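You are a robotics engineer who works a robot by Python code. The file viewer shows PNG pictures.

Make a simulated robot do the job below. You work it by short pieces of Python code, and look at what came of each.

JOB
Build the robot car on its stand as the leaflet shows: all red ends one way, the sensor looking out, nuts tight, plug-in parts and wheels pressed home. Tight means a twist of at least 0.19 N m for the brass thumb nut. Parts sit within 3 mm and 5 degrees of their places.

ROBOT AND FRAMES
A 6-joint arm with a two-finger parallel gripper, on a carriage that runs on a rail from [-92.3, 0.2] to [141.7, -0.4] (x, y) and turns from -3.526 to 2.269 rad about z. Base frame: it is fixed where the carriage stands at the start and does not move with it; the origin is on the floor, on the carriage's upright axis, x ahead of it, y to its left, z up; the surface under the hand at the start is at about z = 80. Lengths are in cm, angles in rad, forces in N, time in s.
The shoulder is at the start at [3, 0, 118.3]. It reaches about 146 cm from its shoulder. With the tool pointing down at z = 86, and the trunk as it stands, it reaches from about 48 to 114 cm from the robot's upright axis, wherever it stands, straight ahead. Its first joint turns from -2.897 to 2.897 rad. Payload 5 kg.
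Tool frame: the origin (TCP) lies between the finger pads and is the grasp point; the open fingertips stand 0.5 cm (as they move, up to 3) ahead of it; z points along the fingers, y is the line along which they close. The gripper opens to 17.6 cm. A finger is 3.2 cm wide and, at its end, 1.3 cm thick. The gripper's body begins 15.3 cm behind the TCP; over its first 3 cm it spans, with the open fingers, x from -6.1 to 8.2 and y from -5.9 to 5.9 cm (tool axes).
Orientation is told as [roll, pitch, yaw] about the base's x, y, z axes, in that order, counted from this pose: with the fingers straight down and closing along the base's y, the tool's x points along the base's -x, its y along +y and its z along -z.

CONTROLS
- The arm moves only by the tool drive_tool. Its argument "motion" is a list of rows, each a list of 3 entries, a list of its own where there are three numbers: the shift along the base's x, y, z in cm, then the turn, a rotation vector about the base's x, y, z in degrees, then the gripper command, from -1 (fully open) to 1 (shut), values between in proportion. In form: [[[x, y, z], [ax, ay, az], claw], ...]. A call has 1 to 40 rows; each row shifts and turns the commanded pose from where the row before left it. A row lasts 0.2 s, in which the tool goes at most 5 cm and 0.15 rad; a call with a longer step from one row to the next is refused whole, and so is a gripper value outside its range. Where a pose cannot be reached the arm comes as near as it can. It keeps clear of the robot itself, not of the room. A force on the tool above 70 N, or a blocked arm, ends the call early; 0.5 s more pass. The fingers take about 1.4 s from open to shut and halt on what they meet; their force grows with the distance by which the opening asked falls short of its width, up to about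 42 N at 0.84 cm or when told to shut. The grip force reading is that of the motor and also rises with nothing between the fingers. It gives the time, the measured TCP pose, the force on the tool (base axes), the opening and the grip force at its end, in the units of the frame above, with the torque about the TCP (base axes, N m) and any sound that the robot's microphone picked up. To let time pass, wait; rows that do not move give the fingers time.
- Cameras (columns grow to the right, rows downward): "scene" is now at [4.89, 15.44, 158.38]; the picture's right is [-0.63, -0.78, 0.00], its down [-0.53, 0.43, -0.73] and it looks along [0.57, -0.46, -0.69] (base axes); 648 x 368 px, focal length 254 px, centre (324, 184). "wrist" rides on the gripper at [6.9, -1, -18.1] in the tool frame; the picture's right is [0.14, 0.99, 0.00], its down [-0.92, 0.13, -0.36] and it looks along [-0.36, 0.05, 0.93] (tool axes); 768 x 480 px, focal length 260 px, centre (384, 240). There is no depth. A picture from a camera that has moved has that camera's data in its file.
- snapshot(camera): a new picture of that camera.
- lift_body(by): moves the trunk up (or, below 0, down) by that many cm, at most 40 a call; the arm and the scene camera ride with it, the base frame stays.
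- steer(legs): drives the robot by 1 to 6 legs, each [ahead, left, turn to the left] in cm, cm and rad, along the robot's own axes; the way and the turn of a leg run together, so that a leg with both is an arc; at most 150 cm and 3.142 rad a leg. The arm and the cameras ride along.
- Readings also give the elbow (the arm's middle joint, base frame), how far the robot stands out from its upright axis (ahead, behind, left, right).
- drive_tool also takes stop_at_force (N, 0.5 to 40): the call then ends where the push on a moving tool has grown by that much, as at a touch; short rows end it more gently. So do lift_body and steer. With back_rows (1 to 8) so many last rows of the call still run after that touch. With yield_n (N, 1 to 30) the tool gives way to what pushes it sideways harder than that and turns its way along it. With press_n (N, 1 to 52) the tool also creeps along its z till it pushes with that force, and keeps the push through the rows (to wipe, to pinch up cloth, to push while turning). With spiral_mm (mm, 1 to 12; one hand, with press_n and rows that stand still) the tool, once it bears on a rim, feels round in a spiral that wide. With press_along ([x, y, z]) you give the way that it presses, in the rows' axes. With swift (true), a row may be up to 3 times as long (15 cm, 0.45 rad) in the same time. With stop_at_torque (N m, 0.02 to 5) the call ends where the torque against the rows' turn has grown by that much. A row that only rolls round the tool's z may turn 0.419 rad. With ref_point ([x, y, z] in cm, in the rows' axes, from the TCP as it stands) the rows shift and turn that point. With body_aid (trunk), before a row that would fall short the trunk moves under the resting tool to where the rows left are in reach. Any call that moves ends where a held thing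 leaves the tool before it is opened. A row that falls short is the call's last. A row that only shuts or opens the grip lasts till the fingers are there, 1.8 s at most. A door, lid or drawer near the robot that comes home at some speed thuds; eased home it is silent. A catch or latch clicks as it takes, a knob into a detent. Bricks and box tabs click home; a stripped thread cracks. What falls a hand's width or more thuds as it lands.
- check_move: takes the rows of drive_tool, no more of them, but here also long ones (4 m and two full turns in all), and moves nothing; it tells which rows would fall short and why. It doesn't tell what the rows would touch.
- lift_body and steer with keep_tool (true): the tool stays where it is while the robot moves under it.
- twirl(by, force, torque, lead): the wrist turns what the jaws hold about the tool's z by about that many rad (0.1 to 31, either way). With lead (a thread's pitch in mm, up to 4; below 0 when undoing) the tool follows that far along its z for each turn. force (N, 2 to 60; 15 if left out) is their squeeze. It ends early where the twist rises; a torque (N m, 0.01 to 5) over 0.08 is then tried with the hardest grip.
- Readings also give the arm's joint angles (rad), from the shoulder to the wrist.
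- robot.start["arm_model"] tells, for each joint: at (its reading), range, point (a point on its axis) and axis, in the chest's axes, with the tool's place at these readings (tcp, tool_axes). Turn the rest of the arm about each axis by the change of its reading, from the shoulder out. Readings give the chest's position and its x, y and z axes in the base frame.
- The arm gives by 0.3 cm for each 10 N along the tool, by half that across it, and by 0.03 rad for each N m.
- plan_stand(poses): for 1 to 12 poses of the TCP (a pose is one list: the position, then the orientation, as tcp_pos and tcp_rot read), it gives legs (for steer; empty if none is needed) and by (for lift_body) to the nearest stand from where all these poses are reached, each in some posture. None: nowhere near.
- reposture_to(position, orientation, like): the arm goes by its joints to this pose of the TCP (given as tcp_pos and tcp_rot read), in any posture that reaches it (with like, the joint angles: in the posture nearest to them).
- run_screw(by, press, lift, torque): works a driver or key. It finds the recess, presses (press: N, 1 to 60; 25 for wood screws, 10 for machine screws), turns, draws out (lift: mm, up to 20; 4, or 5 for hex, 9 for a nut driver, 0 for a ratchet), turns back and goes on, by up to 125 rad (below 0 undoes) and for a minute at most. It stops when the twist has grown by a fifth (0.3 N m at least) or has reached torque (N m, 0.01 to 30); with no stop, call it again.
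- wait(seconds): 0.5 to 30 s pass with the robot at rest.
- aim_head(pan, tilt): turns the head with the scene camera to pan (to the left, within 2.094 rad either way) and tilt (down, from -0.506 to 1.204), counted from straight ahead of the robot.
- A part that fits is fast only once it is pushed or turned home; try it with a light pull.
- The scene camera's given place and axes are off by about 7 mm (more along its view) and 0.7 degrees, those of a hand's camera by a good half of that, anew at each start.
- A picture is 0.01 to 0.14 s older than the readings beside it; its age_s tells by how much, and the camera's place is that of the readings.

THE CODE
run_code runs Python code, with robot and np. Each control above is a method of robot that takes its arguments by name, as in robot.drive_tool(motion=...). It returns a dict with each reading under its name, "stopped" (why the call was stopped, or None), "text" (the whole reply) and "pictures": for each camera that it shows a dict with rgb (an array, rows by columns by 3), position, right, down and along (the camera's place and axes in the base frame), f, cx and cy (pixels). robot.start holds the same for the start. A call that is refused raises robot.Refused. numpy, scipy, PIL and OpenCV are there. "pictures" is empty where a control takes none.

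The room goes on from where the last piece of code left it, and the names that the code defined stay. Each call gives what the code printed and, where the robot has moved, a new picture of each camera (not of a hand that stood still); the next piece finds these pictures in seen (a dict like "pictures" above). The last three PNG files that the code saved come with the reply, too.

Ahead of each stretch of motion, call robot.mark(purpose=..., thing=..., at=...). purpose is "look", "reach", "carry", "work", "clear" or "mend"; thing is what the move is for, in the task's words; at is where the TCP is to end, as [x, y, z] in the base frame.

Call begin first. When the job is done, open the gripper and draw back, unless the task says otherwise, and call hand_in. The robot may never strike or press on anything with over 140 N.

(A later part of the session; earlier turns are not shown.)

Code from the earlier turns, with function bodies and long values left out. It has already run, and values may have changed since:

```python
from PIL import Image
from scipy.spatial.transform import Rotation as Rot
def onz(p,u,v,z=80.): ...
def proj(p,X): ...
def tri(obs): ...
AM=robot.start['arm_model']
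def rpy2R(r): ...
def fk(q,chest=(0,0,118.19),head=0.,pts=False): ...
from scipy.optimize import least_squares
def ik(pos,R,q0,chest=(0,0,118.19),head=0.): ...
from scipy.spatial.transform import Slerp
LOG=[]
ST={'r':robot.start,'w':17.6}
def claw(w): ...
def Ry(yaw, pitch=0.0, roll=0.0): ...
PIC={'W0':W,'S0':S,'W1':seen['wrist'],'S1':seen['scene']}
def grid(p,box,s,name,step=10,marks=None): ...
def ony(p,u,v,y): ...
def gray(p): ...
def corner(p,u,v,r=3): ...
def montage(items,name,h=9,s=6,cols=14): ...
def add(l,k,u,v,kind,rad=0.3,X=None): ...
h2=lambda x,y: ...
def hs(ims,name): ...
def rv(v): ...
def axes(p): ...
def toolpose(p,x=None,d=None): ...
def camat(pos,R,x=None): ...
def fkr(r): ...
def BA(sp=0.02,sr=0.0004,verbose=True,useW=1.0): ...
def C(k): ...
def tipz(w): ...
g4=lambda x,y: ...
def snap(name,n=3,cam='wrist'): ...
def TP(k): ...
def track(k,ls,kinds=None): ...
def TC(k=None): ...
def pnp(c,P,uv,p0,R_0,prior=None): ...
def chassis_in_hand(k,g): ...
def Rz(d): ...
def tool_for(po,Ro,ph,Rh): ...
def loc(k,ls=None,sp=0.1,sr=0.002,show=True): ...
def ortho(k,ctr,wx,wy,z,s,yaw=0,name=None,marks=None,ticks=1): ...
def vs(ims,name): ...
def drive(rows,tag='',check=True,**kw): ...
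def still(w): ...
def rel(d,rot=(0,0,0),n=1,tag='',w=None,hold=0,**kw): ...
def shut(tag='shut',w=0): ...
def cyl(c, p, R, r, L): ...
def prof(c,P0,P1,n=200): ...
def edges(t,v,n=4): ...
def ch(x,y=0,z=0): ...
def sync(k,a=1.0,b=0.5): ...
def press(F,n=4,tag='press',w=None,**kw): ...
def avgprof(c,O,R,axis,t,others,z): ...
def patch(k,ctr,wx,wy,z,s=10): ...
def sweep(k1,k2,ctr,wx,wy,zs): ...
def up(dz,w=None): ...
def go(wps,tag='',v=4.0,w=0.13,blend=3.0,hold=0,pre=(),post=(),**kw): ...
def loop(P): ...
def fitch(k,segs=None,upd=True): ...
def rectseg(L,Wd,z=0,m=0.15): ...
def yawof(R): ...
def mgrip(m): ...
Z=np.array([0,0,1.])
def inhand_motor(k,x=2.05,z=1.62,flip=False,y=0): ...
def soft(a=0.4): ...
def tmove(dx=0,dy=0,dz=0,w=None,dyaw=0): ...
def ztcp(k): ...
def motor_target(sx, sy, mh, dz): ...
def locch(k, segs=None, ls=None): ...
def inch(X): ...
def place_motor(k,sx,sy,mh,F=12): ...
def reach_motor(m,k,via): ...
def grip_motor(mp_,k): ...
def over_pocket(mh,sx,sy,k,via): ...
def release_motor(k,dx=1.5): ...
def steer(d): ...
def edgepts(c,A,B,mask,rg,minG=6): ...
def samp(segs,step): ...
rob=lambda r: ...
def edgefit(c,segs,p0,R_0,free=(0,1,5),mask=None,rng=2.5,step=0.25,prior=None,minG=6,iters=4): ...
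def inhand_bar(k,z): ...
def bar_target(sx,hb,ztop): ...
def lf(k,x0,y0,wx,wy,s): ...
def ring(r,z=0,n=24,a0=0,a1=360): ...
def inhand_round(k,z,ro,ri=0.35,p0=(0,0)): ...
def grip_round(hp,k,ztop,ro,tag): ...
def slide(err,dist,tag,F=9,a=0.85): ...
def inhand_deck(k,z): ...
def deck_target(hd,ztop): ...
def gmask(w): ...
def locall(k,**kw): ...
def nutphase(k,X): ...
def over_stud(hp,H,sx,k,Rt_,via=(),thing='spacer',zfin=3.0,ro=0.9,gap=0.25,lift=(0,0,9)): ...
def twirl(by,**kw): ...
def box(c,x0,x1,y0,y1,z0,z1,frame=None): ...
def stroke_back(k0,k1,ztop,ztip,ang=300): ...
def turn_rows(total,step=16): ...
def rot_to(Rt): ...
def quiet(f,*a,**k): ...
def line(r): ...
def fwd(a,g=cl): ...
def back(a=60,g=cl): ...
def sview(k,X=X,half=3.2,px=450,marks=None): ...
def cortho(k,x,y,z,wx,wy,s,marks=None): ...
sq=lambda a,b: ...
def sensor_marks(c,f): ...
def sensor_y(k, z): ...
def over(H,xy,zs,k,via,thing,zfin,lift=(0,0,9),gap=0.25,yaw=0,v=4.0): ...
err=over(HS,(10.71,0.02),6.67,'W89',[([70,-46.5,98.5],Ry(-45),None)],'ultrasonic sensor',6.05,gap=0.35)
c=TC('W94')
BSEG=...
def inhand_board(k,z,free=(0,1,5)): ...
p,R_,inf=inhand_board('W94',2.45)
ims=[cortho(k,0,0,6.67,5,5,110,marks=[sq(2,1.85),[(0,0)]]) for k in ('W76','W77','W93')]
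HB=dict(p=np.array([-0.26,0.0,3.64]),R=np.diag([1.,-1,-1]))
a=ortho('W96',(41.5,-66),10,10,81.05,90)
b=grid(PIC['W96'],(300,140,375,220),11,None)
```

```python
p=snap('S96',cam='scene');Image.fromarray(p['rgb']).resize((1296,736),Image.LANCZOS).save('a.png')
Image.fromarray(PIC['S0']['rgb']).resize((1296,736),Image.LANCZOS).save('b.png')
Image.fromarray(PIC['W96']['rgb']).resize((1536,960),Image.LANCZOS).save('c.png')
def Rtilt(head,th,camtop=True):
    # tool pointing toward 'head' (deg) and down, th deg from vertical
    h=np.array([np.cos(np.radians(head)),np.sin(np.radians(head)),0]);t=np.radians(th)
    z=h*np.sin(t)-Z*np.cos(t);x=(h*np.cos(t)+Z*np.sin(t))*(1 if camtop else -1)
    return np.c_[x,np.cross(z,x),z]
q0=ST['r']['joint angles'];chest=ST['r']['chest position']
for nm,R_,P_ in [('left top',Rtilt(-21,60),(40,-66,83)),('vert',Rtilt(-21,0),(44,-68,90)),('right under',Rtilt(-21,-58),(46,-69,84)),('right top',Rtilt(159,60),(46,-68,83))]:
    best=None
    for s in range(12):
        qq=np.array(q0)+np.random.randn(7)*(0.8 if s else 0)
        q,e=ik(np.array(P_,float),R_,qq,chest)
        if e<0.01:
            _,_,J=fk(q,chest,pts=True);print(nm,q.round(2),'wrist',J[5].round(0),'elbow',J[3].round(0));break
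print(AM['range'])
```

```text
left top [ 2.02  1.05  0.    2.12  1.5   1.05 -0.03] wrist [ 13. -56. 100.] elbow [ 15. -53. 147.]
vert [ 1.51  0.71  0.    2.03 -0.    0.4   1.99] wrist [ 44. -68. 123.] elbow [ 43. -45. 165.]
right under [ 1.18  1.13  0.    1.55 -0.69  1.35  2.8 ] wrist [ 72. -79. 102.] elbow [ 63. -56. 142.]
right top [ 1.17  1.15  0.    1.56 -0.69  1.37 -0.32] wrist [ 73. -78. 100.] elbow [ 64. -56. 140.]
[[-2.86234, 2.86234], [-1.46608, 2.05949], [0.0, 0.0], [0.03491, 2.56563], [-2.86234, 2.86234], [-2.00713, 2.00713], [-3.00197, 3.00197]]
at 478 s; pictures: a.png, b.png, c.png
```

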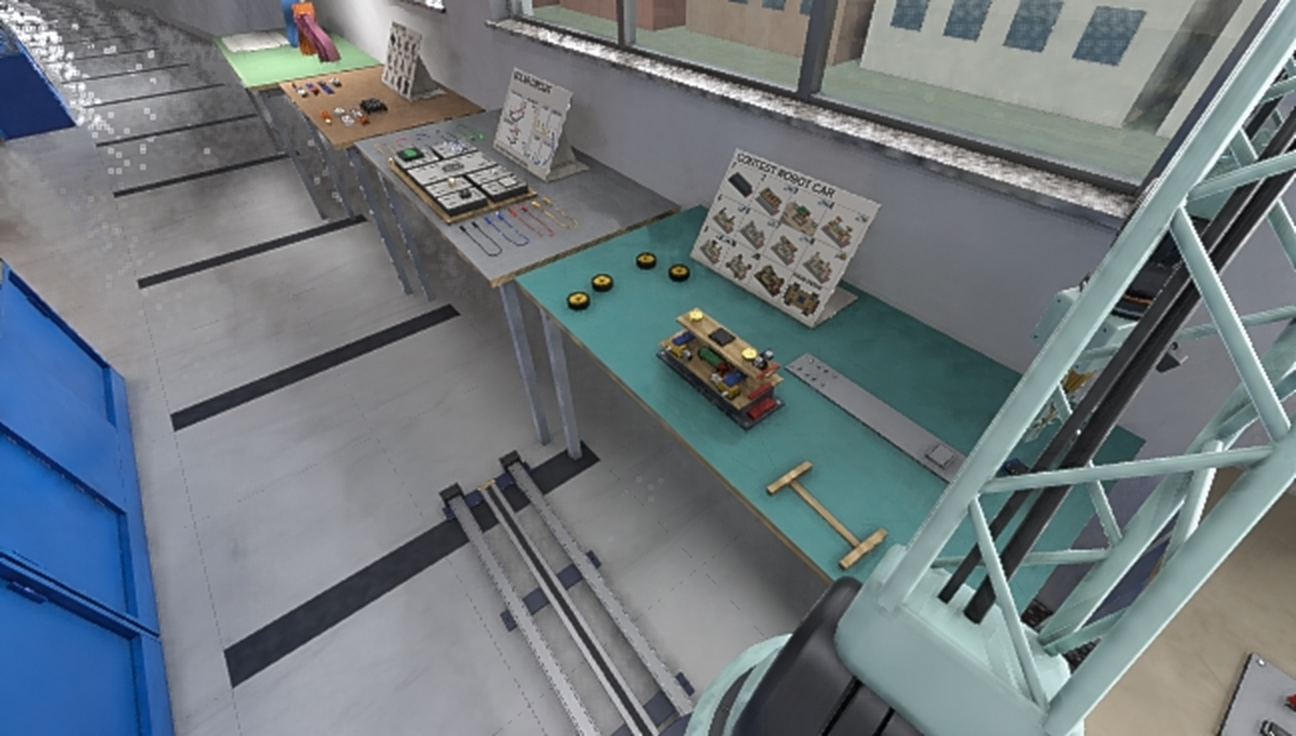

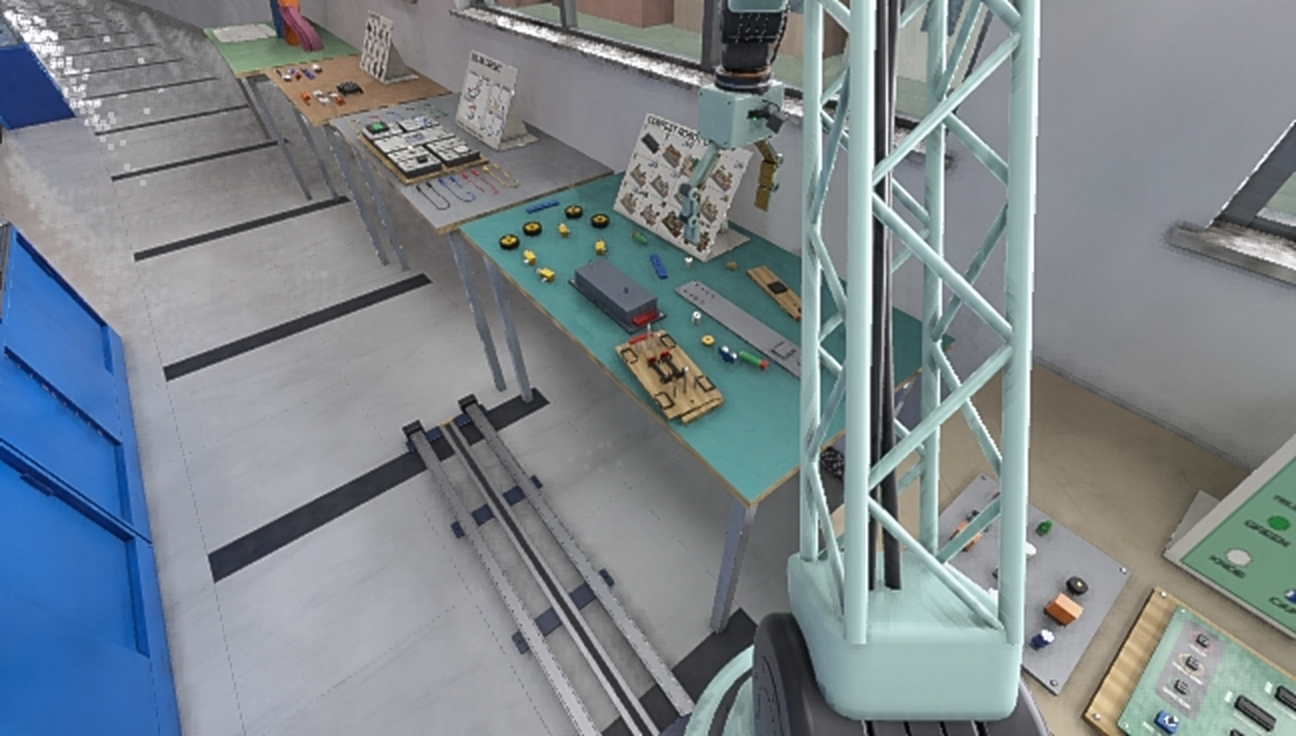

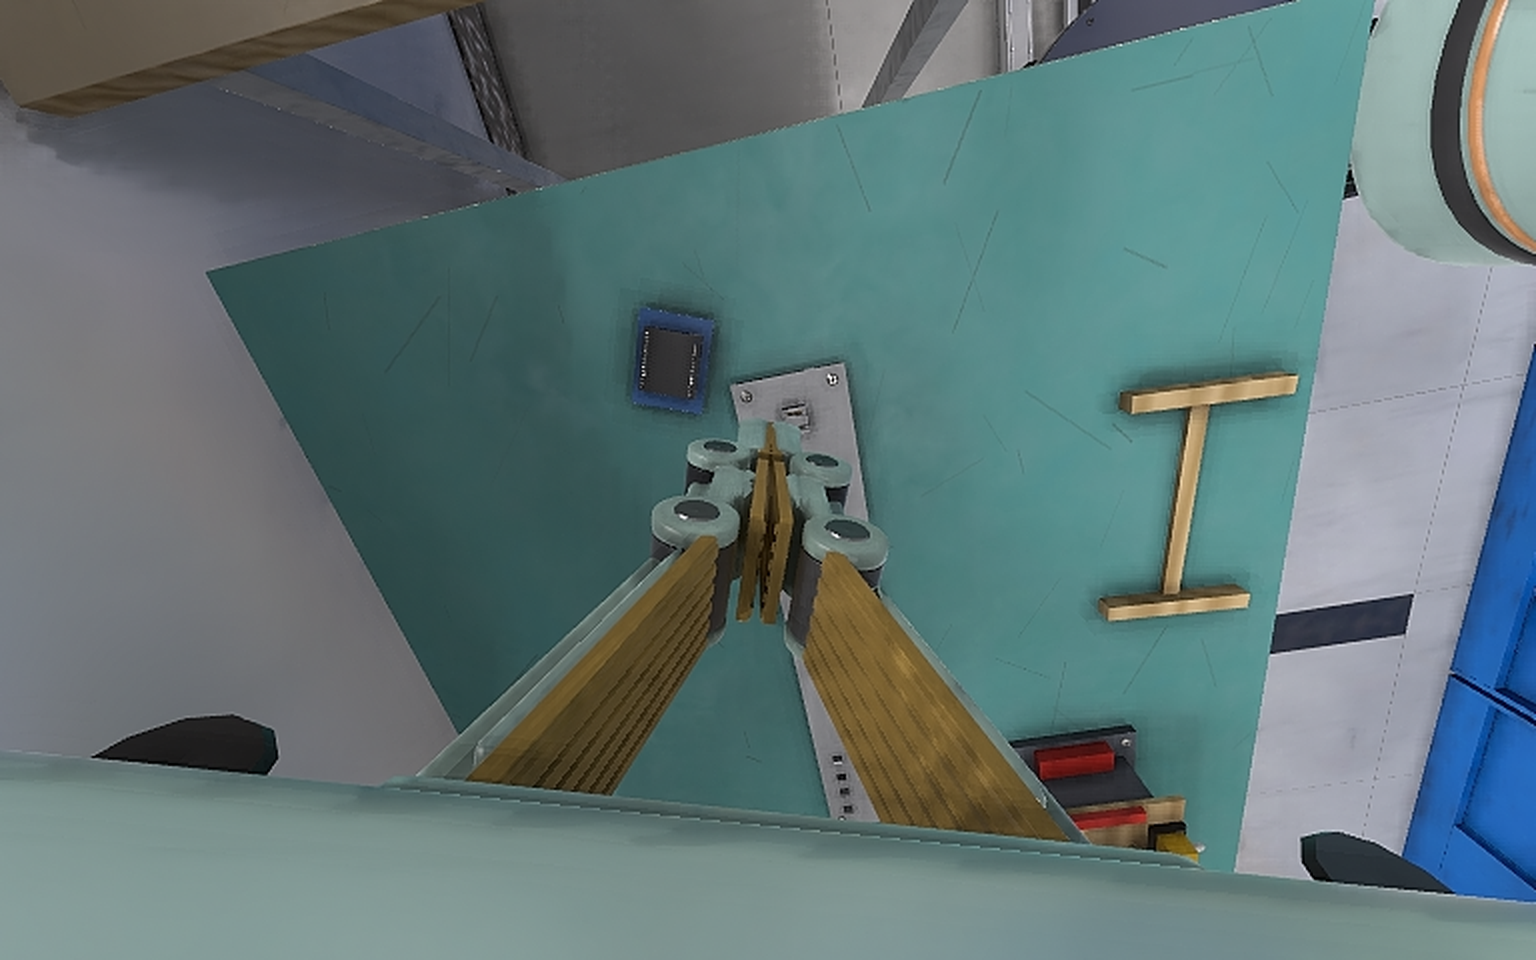

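```python
print(tri([(C('W96'),10,52),(PIC['S71'],611.5,231)]))
print(tri([(C('W96'),10,52),(PIC['S0'],512,180)]))
print(tri([(PIC['S71'],611.5,231),(PIC['S0'],512,180)]))
for z in (80,84,88): print(z,onz(C('W96'),10,52,z).round(1),onz(C('W96'),190,0,z).round(1),onz(C('W94'),0,98,z).round(1),onz(C('W94'),270,0,z).round(1))
print('table corner',onz(C('W96'),103,136,79.83),onz(C('W96'),648,0,79.83),'strip',onz(C('W96'),365,191.7,80.3),onz(C('W96'),422,181,80.3))
print(tri([(C('W96'),365,191.7),(C('W93'),104.5,296.5)]),tri([(C('W96'),422,181),(C('W93'),99.5,252)]))
```

```text
(array([  20.112, -102.8  ,   79.464]), [[-30.1, -14.5], [-7.3, 1.3]])
(array([  18.611, -107.721,   75.976]), [[-31.1, -8.3], [-4.5, 3.1]])
(array([  17.948, -108.824,   77.626]), [[0.4, -0.3], [-0.2, 0.3]])
80 [ 22.3 -99.8  80. ] [ 22.4 -77.6  80. ] [ 22.8 -89.2  80. ] [ 22.6 -67.6  80. ]
84 [ 24.4 -95.1  84. ] [ 24.5 -75.5  84. ] [ 24.6 -84.2  84. ] [ 24.5 -66.7  84. ]
88 [ 26.5 -90.4  88. ] [ 26.6 -73.4  88. ] [ 26.5 -79.3  88. ] [ 26.3 -65.7  88. ]
table corner [ 32.355 -94.677  79.83 ] [ 32.442 -31.007  79.83 ] strip [ 45.679 -64.153  80.3  ] [ 45.828 -56.682  80.3  ]
(array([ 45.497, -63.899,  80.73 ]), [[1.3, -1.2], [0.8, 1.2]]) (array([ 45.825, -56.605,  80.115]), [[0.4, -0.4], [0.4, 0.3]])
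at 478 s; pictures: none, as the robot has not moved
```

```python
ST['cmd']=(TP('W95')[0],rpy2R(ST['r']['tcp_rot']));ST['w']=0
BD=dict(p=np.array([43.57,-67.35,80.71]),yaw=-21.0)
uh=Rz(BD['yaw'])[:,0]
R1=Rtilt(BD['yaw']+180,60);cA=np.array([-1.55,0,2.92])
A_=BD['p']-0.25*uh;A_[2]=79.95
p1=A_-R1@cA;print(p1)
robot.mark(purpose='mend',thing='controller board',at=p1.tolist())
r=go([(p1+[0.5,0.5,7],Rtilt(159,52),5.7),(p1+2.4*Z,R1,5.7)],'to board slanted',w=0.11,blend=2,post=[[[0,0,-0.25],[0,0,0],claw(5.7)],[[0,0,-0.15],[0,0,0],claw(5.7)]])
snap('W97');pos,R=TP('W97');print(pos,np.degrees(Rot.from_matrix(R@R1.T).as_rotvec()))
c=C('W97');f=lambda x,y,z:BD['p']+Rz(BD['yaw'])@[x,y,z]
grid(PIC['W97'],(310,190,460,320),7,'a.png',marks=box(c,-3,3,-2.3,2.3,-.08,.08,frame=f))
```

```text
[ 44.974 -67.889  82.752]
143 to board slanted t 481.6 pos [44.98, -67.9, 84.78] rot [-0.002, 1.048, -0.366] F [0.4, -0.3, 0.8] T [-0.03, 0.0, 0.0] w 5.63 gf 0.0 q [1.182, 1.126, 0.0, 1.587, -0.703, 1.363, -0.314]  
   > joints allow a turn about the tool's z of: [3.316, -2.618]
   meas-cmd [ 0.01 -0.01  0.03] [-0.001  0.001  0.002]
[ 44.917 -67.789  84.774] [0.167 0.164 0.188]
at 482 s; pictures: scene, wrist, a.png
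```

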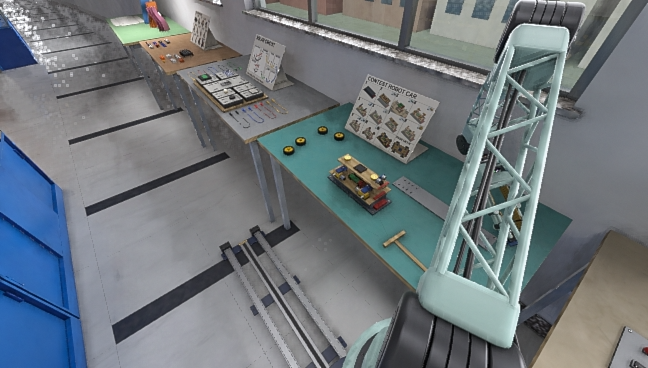

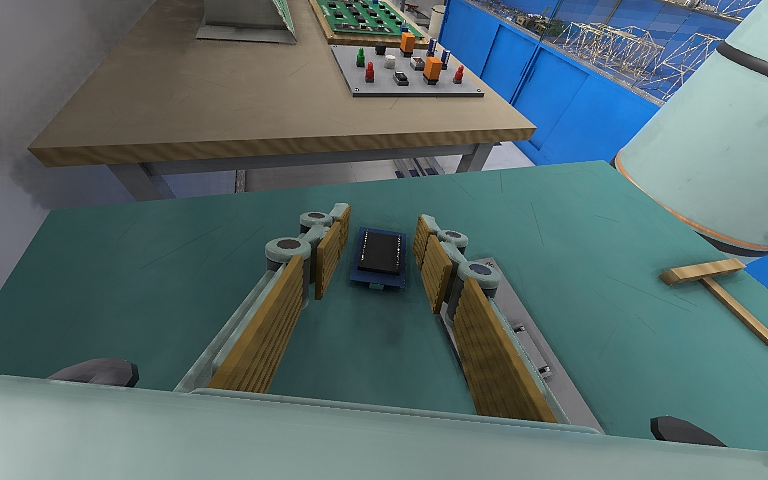

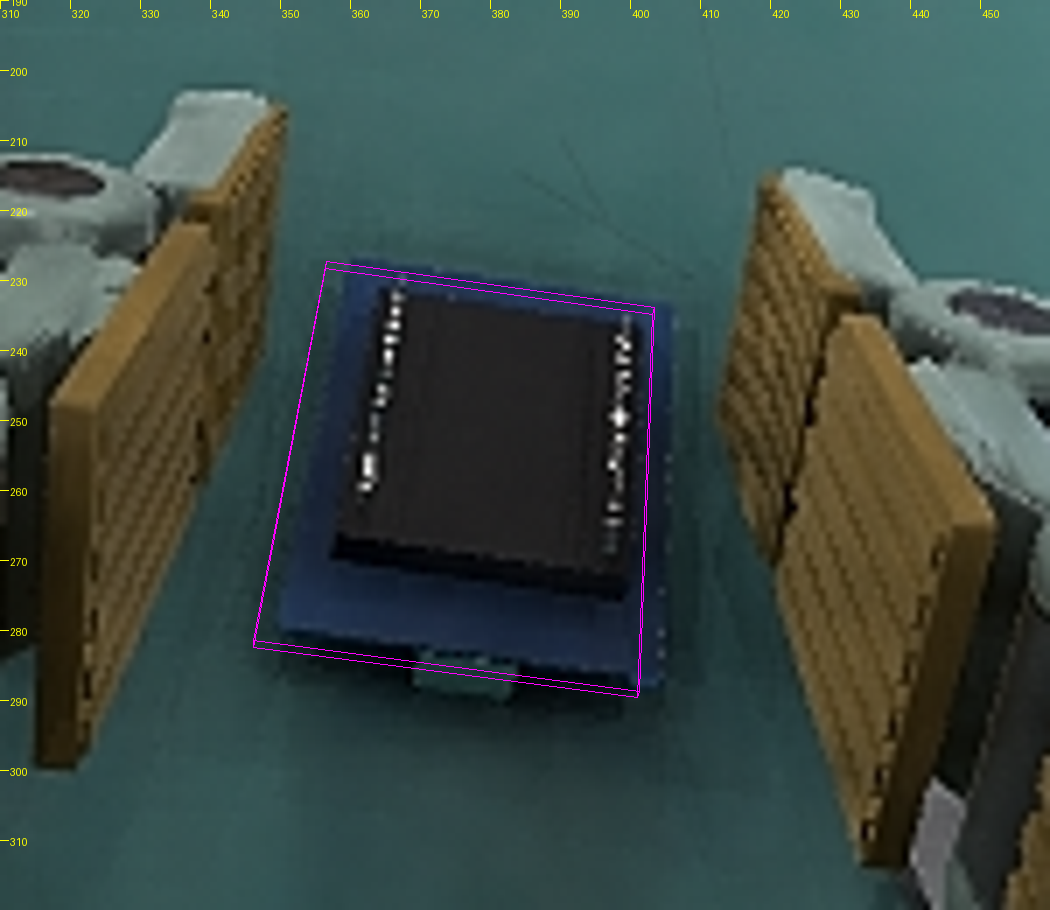

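```python
c=C('W97');Pc=np.array([onz(c,u,v,80.85) for u,v in [(359.3,227.2),(406.3,233.5),(404.5,287),(349.7,279.3)]]);print(Pc.round(2),Pc.mean(0),[round(np.linalg.norm(Pc[i]-Pc[(i+1)%4]),2) for i in range(4)])
pos,R=TP('W97');dy=(Pc.mean(0)-pos)@R[:,1];ax=(Pc[2]+Pc[3]-Pc[0]-Pc[1]);print(dy,np.degrees(np.arctan2(ax[1],ax[0])),np.degrees(np.arctan2(-R[1,2],-R[0,2])))
co=claw(5.7);d=ST['cmd'][1][:,1]*dy
rows=[[[d[0],d[1],-0.5],[0,0,0],co],[[0,0,-0.5],[0,0,0],co],[[0,0,-0.4],[0,0,0],co]]+[[[0,0,-0.12],[0,0,0],co]]*11
r=drive(rows,'down to table',stop_at_force=2.5)
snap('W98');pos,R=TP('W98');print('corner',pos+R@cA,np.array(r['tcp_pos'])+R@cA)
grid(PIC['W98'],(310,170,460,300),7,'a.png')
```

```text
[[ 40.02 -68.18  80.85]
 [ 41.63 -63.86  80.85]
 [ 47.12 -65.99  80.85]
 [ 45.43 -70.26  80.85]] [ 43.552 -67.073  80.85 ] [np.float64(4.61), np.float64(5.89), np.float64(4.6), np.float64(5.79)]
0.1783061198681496 -21.156465350371228 -20.865870626130427
144 down to table t 483.7 pos [45.08, -67.71, 82.8] rot [-0.002, 1.048, -0.364] F [1.7, 0.6, 0.3] T [0.02, 0.01, 0.02] w 5.63 gf 0.0 q [1.18, 1.15, 0.0, 1.578, -0.705, 1.351, -0.304] STOP stopped in row 8: the force on the tool changed by as much as was asked; the commanded pose now lies on the row's line, as far along as the tool got
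   > joints allow a turn about the tool's z of: [3.316, -2.618]
   > stopped in row 8: the force on the tool changed by as much as was asked; the commanded pose now lies on the row's line, as far along as the tool got
   meas-cmd [0.04 0.01 0.  ] [-0.001  0.001  0.004]
corner [ 43.313 -66.98   79.927] [ 43.437 -67.081  80.   ]
at 484 s; pictures: scene, wrist, a.png
```

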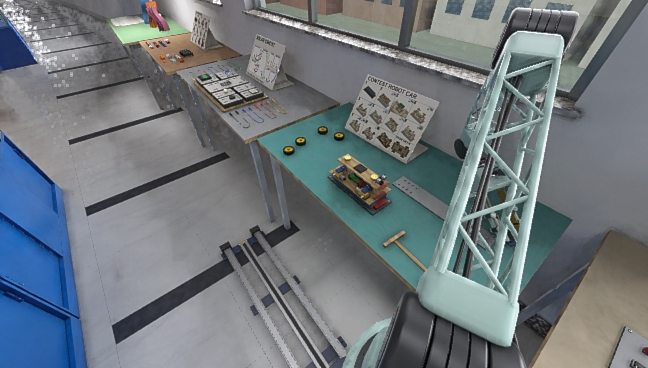

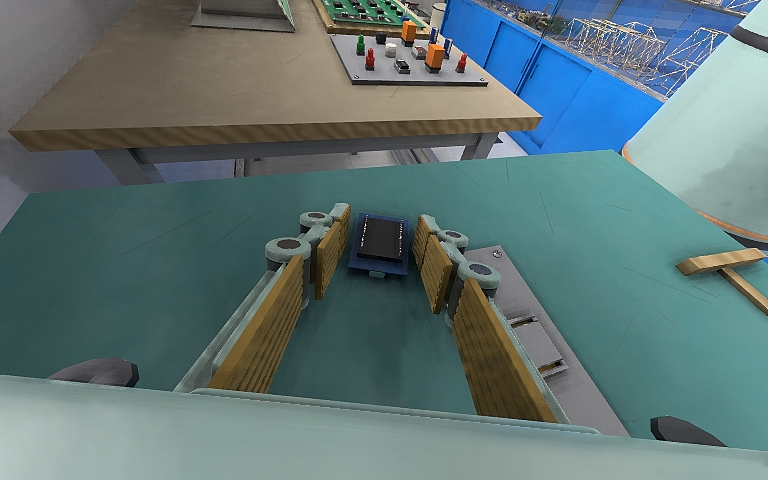

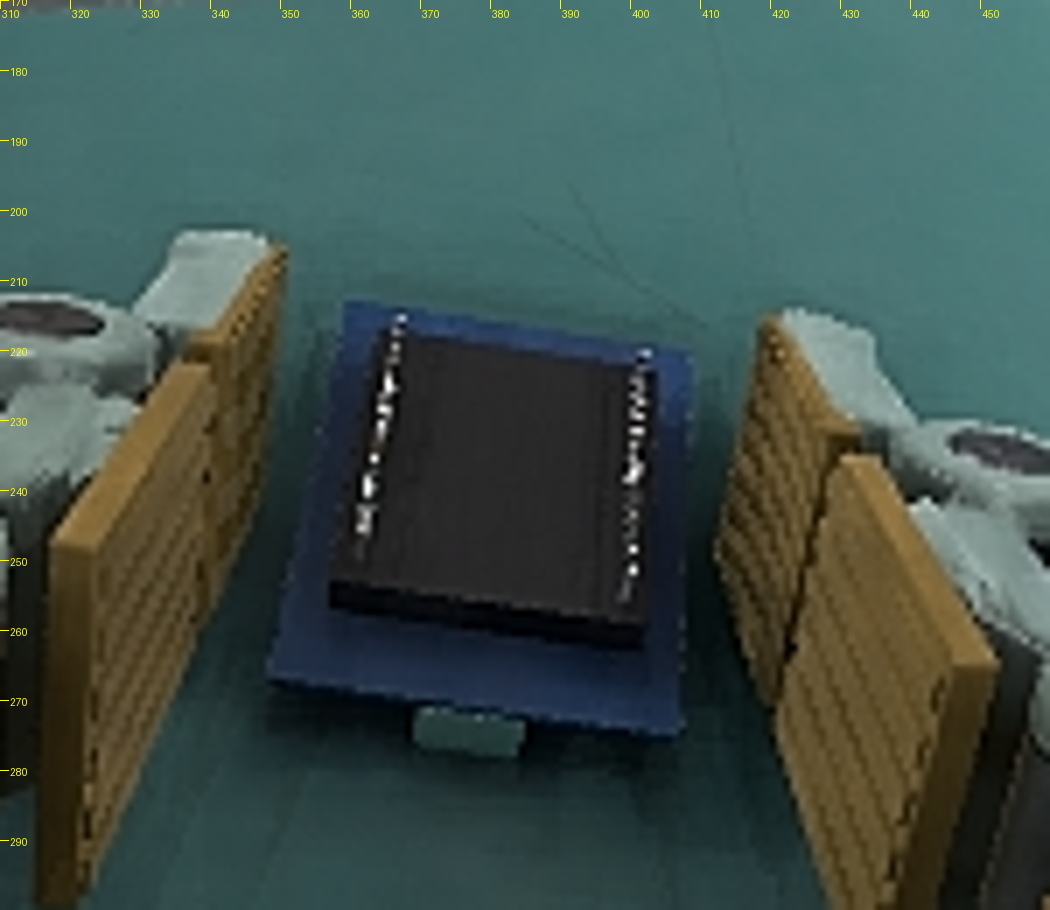

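```python
gb=claw(4.25)
r=drive([[[0,0,0],[0,0,0],gb]],'light grip')
snap('W99')
if 8<r['finger_force']<28:
    r=drive([[[0,0,0.3],[0,0,0],gb],[[0,0,0.6],[0,0,0],gb],[[0,0,0.6],[0,0,0],gb]],'lift')
    snap('W100')
    hs([grid(PIC[k],(310,170,460,300),6,None) for k in ('W99','W100')],'a.png')
```

```text
145 light grip t 484.6 pos [45.09, -67.71, 82.81] rot [-0.001, 1.049, -0.363] F [-0.3, 0.3, 0.2] T [-0.01, -0.04, 0.01] w 4.59 gf 11.8 q [1.18, 1.15, 0.0, 1.578, -0.705, 1.351, -0.305]  
   > mean force: [0.14, 0.37, 0.31]
   > joints allow a turn about the tool's z of: [3.316, -2.618]
   meas-cmd [0.05 0.01 0.01] [0.    0.002 0.004]
146 lift t 485.6 pos [45.0, -67.65, 84.44] rot [-0.001, 1.048, -0.361] F [0.3, -0.6, 0.3] T [-0.02, -0.04, 0.02] w 4.59 gf 11.8 q [1.18, 1.127, 0.0, 1.59, -0.703, 1.356, -0.312]  
   > joints allow a turn about the tool's z of: [3.316, -2.618]
   meas-cmd [-0.04  0.07  0.14] [-0.     0.001  0.006]
at 486 s; pictures: scene, wrist, a.png
```

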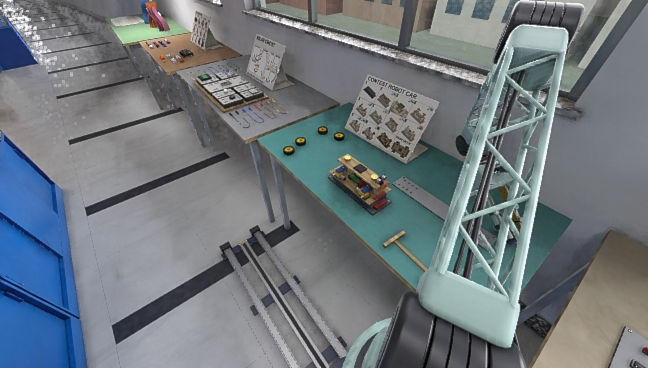

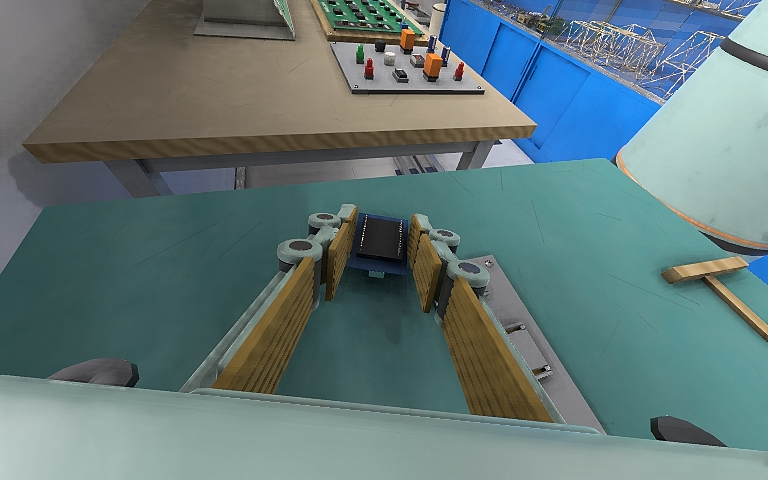

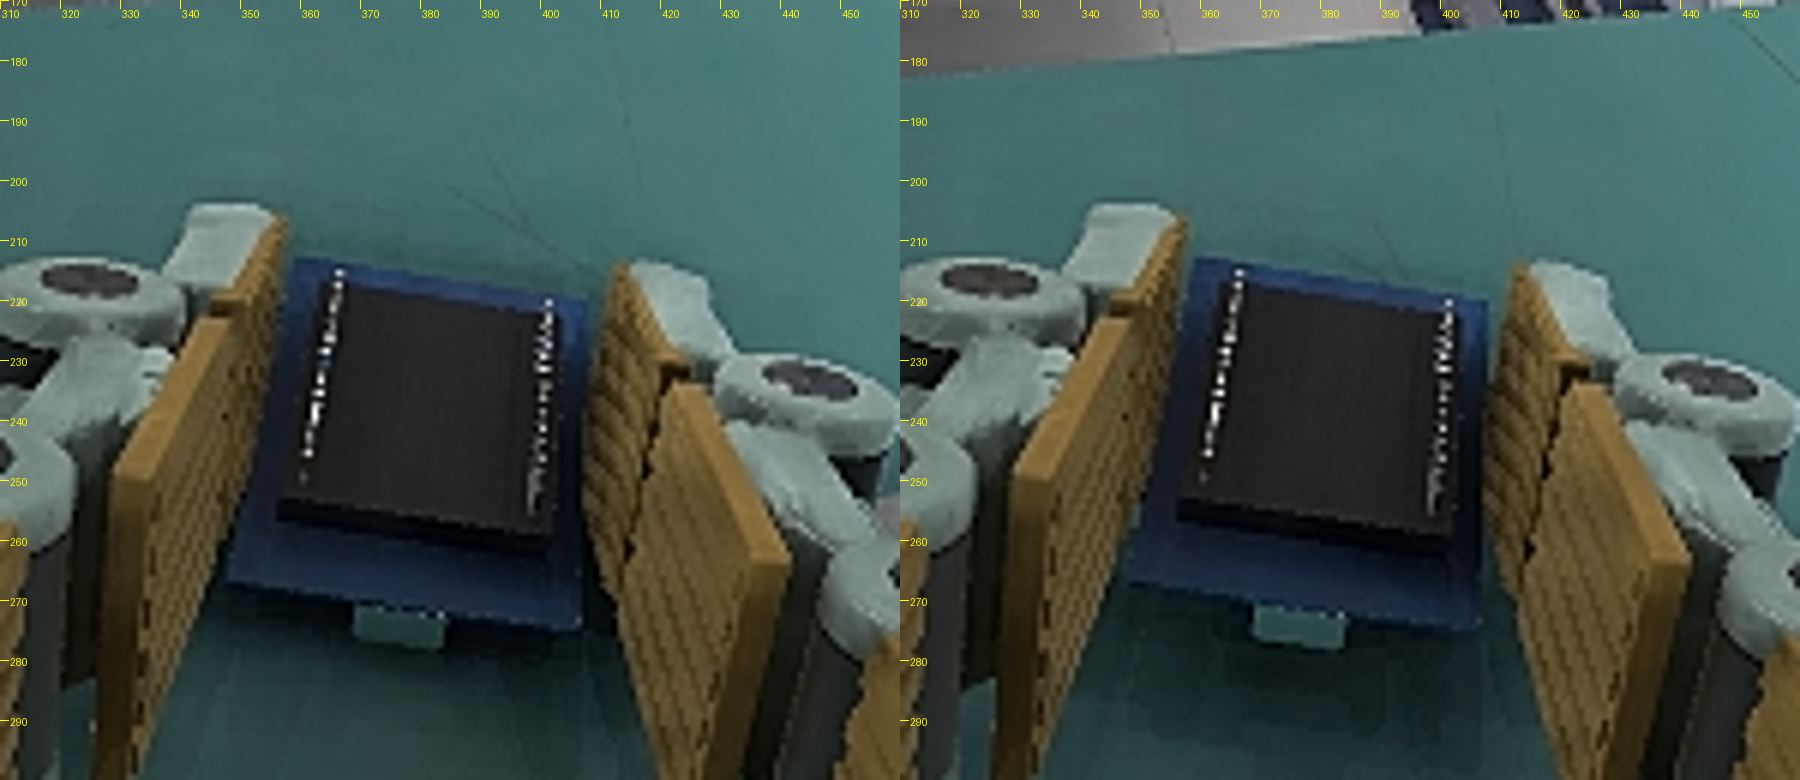

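```python
pos,R=TP('W98');Rb=Rz(-21.1);cb=np.array([43.55,-67.07,80.77])
toT=lambda u,v,n:R.T@(cb+Rb@[u,v,n]-pos)
E2=toT(-3,0,0.08);E1=toT(3,0,0);PIN=toT(-1.75,0,1.1);cB=np.array([1.55,0,2.92]);CAMP=np.array([10.5,0,-17])
R2=Rtilt(159,57,camtop=False);print(np.degrees(Rot.from_matrix(R2@ST['cmd'][1].T).magnitude()))
for nm,P in dict(E2=E2,E1=E1,PIN=PIN,B=cB,cam=CAMP,body=np.array([8.2,0,-15.3])).items(): print(nm,P.round(2),(R2@P).round(2))
p2=np.array([43.0,-70.5,79.83])-R2@E2;print(p2)
p,Rc_=ST['cmd'];zt=Rc_[:,2];mid_=np.array([p2[0],p2[1],87.0])
d=mid_-p
rows=[[(d*f_).tolist(),(zt*a).tolist(),gb] for f_,a in ((.25,3),(.4,6),(.35,8))]+[[[0,0,0],(zt*a).tolist(),gb] for a in [12]+[15.6]*8+[12]]
Rm=rv(zt*np.radians(17+24+15.6*8))@Rc_
rest=np.degrees(Rot.from_matrix(R2@Rm.T).as_rotvec());d2=p2+0.8*Z-mid_
rows+=[[(d2*f_).tolist(),(rest*g_).tolist(),gb] for f_,g_ in ((.15,.5),(.35,.33),(.3,.17),(.2,0))]
print(rest,d2)
robot.mark(purpose='mend',thing='controller board',at=p2.tolist())
r=drive(rows,'roll over')
snap('W101');grid(PIC['W101'],(310,170,460,300),7,'a.png')
pos,R=TP('W101');print('E2',pos+R@E2,'B',pos+R@cB)
```

```text
180.0
E2 [0.62 0.01 4.84] [-3.48  1.32 -3.16]
E1 [-2.44 -0.01 -0.32] [-0.99  0.39  2.22]
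PIN [0.88 0.01 3.25] [-2.1   0.8  -2.51]
B [1.55 0.   2.92] [-1.5   0.58 -2.89]
cam [ 10.5   0.  -17. ] [18.65 -7.16  0.45]
body [  8.2   0.  -15.3] [16.15 -6.2   1.46]
[ 46.481 -71.822  82.986]
[-12.374   1.553  -7.42 ] [ 0.     0.    -3.214]
147 roll over t 489.2 pos [46.49, -71.77, 83.91] rot [-0.012, -0.994, 2.783] F [-1.2, 0.0, -0.9] T [0.04, 0.1, -0.01] w 4.59 gf 12.1 q [1.192, 1.148, 0.0, 1.48, -0.675, 1.375, 2.761]  
   > joints allow a turn about the tool's z of: [0.175, -5.76]
   meas-cmd [0.01 0.05 0.12] [ 0.006 -0.003 -0.002]
E2 [ 43.053 -70.478  80.79 ] B [ 45.033 -71.232  81.057]
at 489 s; pictures: scene, wrist, a.png
```

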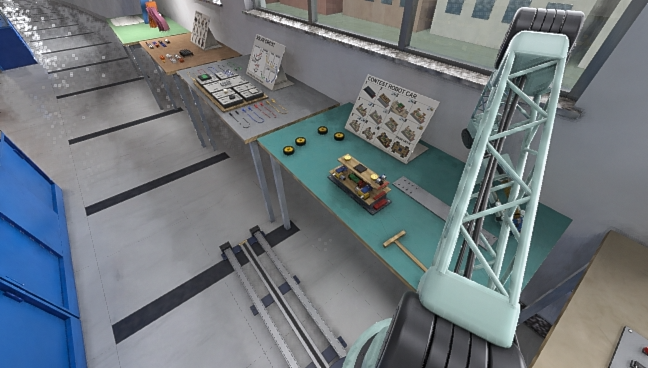

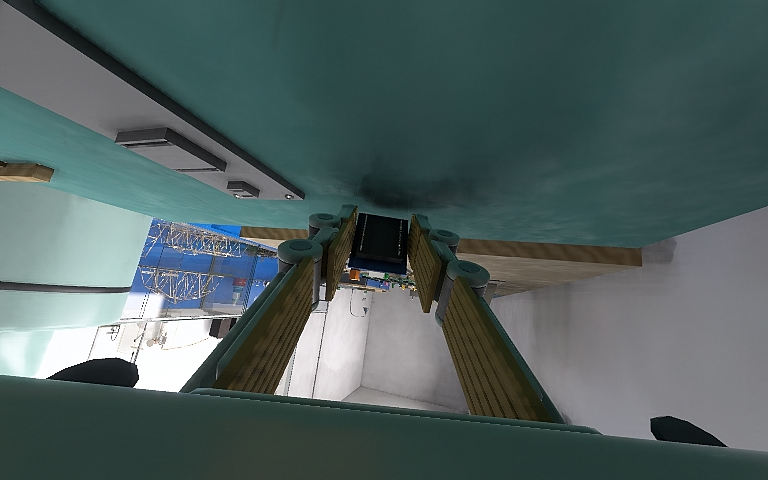

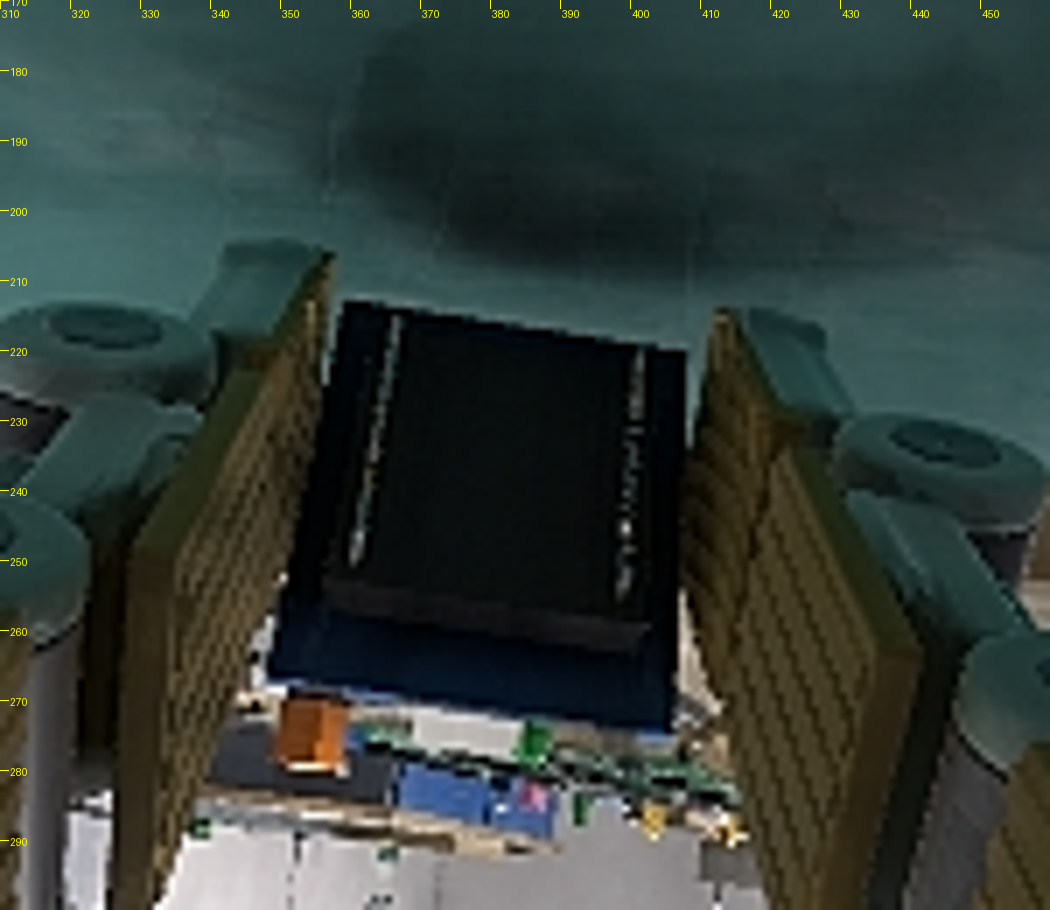

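```python
r=drive([[[0,0,-0.3],[0,0,0],gb]]*2+[[[0,0,-0.12],[0,0,0],gb]]*5,'end down',stop_at_force=2.5)
snap('W102');pos,R=TP('W102');print('E2',pos+R@E2,'B',pos+R@cB)
r=drive([still(5.2),still(5.2),still(5.2)],'let settle')
snap('W103');hs([grid(PIC[k],(310,160,460,300),6,None) for k in ('W102','W103')],'a.png')
```

```text
148 end down t 490.9 pos [46.49, -71.79, 82.92] rot [-0.013, -0.993, 2.785] F [-0.5, 0.4, -0.6] T [0.03, -0.02, 0.0] w 4.59 gf 12.1 q [1.192, 1.159, 0.0, 1.478, -0.675, 1.367, 2.763] STOP stopped in row 6: the force on the tool changed by as much as was asked; the commanded pose now lies on the row's line, as far along as the tool got
   > joints allow a turn about the tool's z of: [0.175, -5.76]
   > stopped in row 6: the force on the tool changed by as much as was asked; the commanded pose now lies on the row's line, as far along as the tool got
   meas-cmd [0.01 0.03 0.  ] [ 0.006 -0.004 -0.001]
E2 [ 43.041 -70.335  79.784] B [ 45.023 -71.084  80.054]
149 let settle t 491.9 pos [46.49, -71.79, 82.92] rot [-0.013, -0.993, 2.785] F [0.7, -0.1, 0.0] T [0.02, -0.02, -0.02] w 5.27 gf 0.1 q [1.192, 1.157, 0.0, 1.478, -0.675, 1.367, 2.765]  
   > mean force: [-0.13, 0.16, -0.21]
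   > joints allow a turn about the tool's z of: [0.175, -5.76]
   meas-cmd [0.01 0.03 0.  ] [ 0.006 -0.004 -0.001]
at 492 s; pictures: scene, wrist, a.png
```

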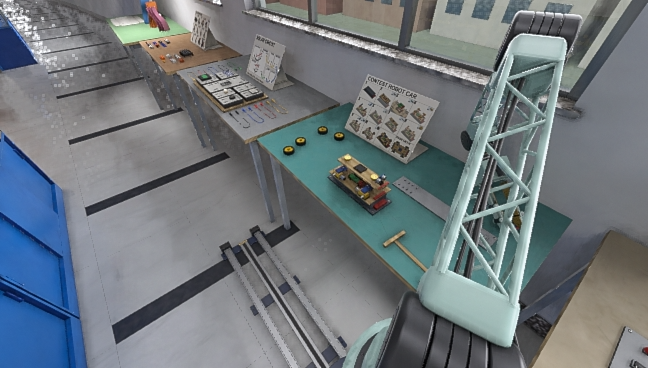

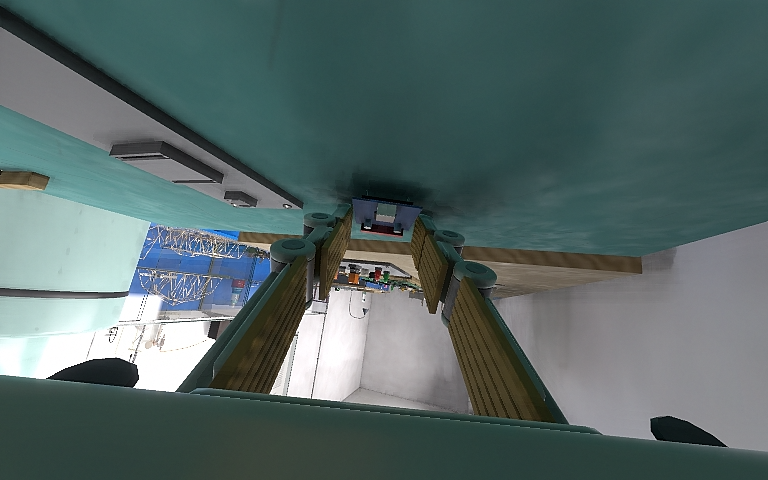

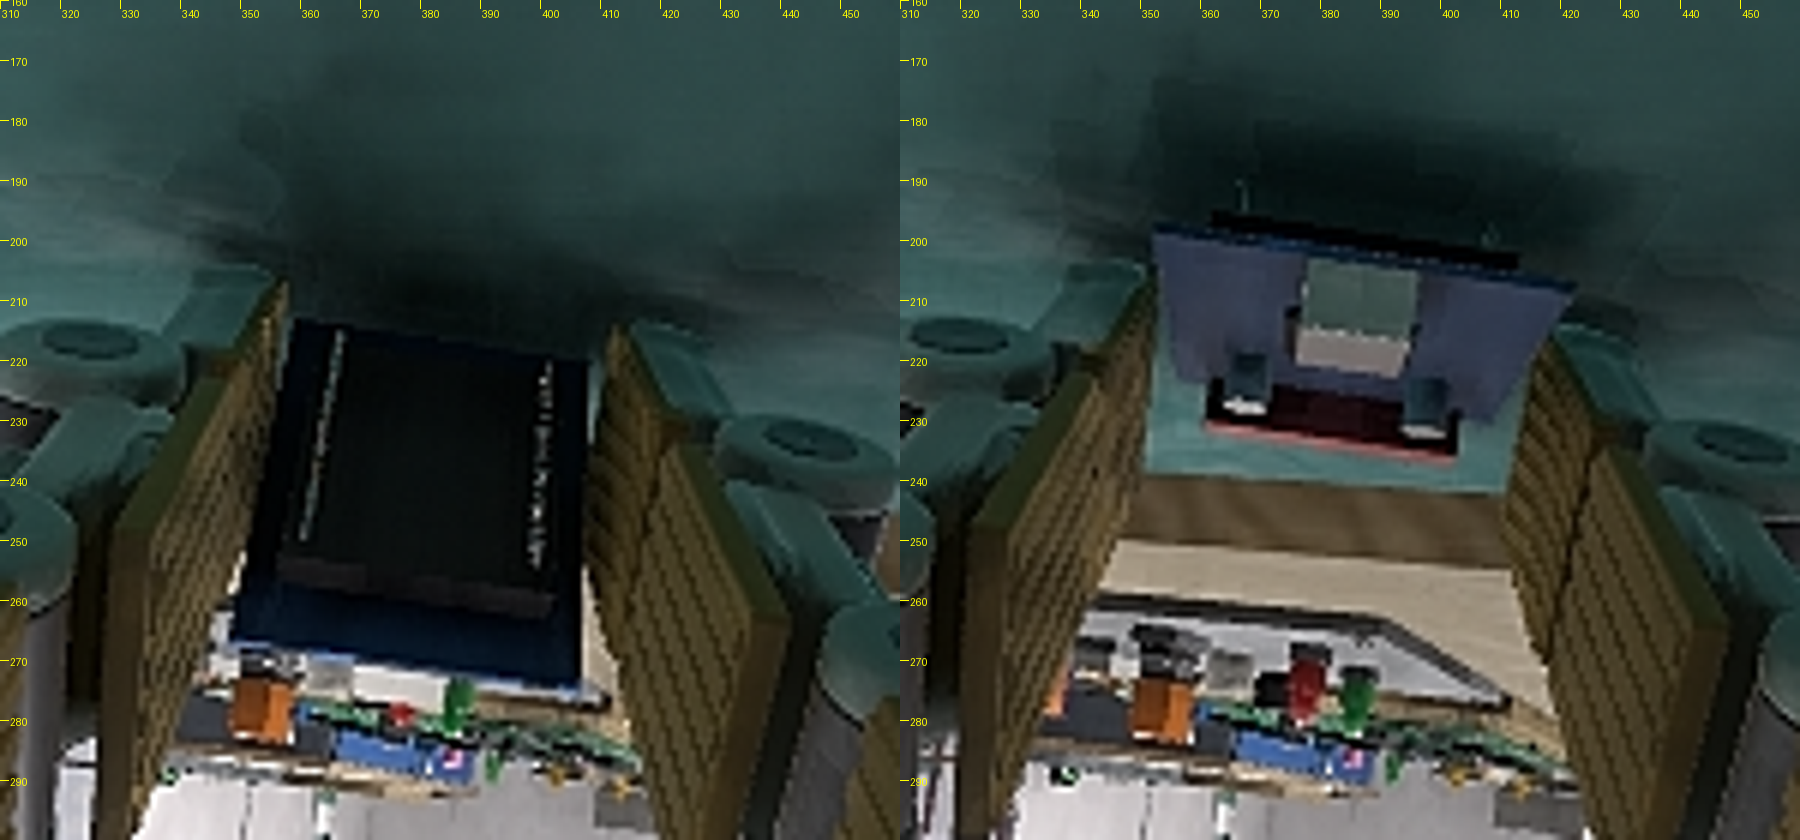

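```python
c=C('W103');uv=np.array([(352,199),(422.5,208.3),(408,230.5),(356.5,223.3)])
def fB(x): 
    P=np.array([[3,2.3,0],[3,-2.3,0],[-3,-2.3,0],[-3,2.3,0]])@Rz(x[3]).T+x[:3];return (proj(c,P)-uv).ravel()
s=least_squares(fB,[45.8,-71.5,80.9,-21]);print(s.x,s.fun.round(1))
BD=dict(p=s.x[:3],yaw=s.x[3])
pt=np.array([BD['p'][0],BD['p'][1],82.9]);Rv=Ry(BD['yaw']+180)
robot.mark(purpose='mend',thing='controller board',at=pt.tolist())
p,Rc_=ST['cmd'];co=claw(5.9)
Rmid=Slerp([0,1],Rot.from_matrix([Rc_,Rv]))([0.12,0.9]).as_matrix()
r=go([(p+[0,0,1.0],Rmid[0],5.9),(pt+1.2*Z,Rmid[1],5.9),(pt+0.75*Z,Rv,5.9)],'swing upright',w=0.11,blend=1,post=[[[0,0,-0.2],[0,0,0],co],[[0,0,-0.15],[0,0,0],co]])
snap('W104');grid(PIC['W104'],(320,165,450,295),8,'a.png')
```

```text
[ 46.513 -71.61   81.085 -19.864] [ 0.1 -0.4 -0.3  0.5  0.4  0.  -0.2 -0.2]
150 swing upright t 495.0 pos [46.48, -71.58, 83.57] rot [-0.011, 0.0, 2.799] F [0.8, -0.5, 0.1] T [0.0, 0.02, -0.01] w 5.93 gf 0.1 q [1.482, 0.826, 0.0, 1.946, 0.01, 0.379, 1.991]  
   > joints allow a turn about the tool's z of: [1.047, -4.887]
   meas-cmd [-0.03  0.03  0.27] [ 0.01  -0.004  0.004]
at 495 s; pictures: scene, wrist, a.png
```

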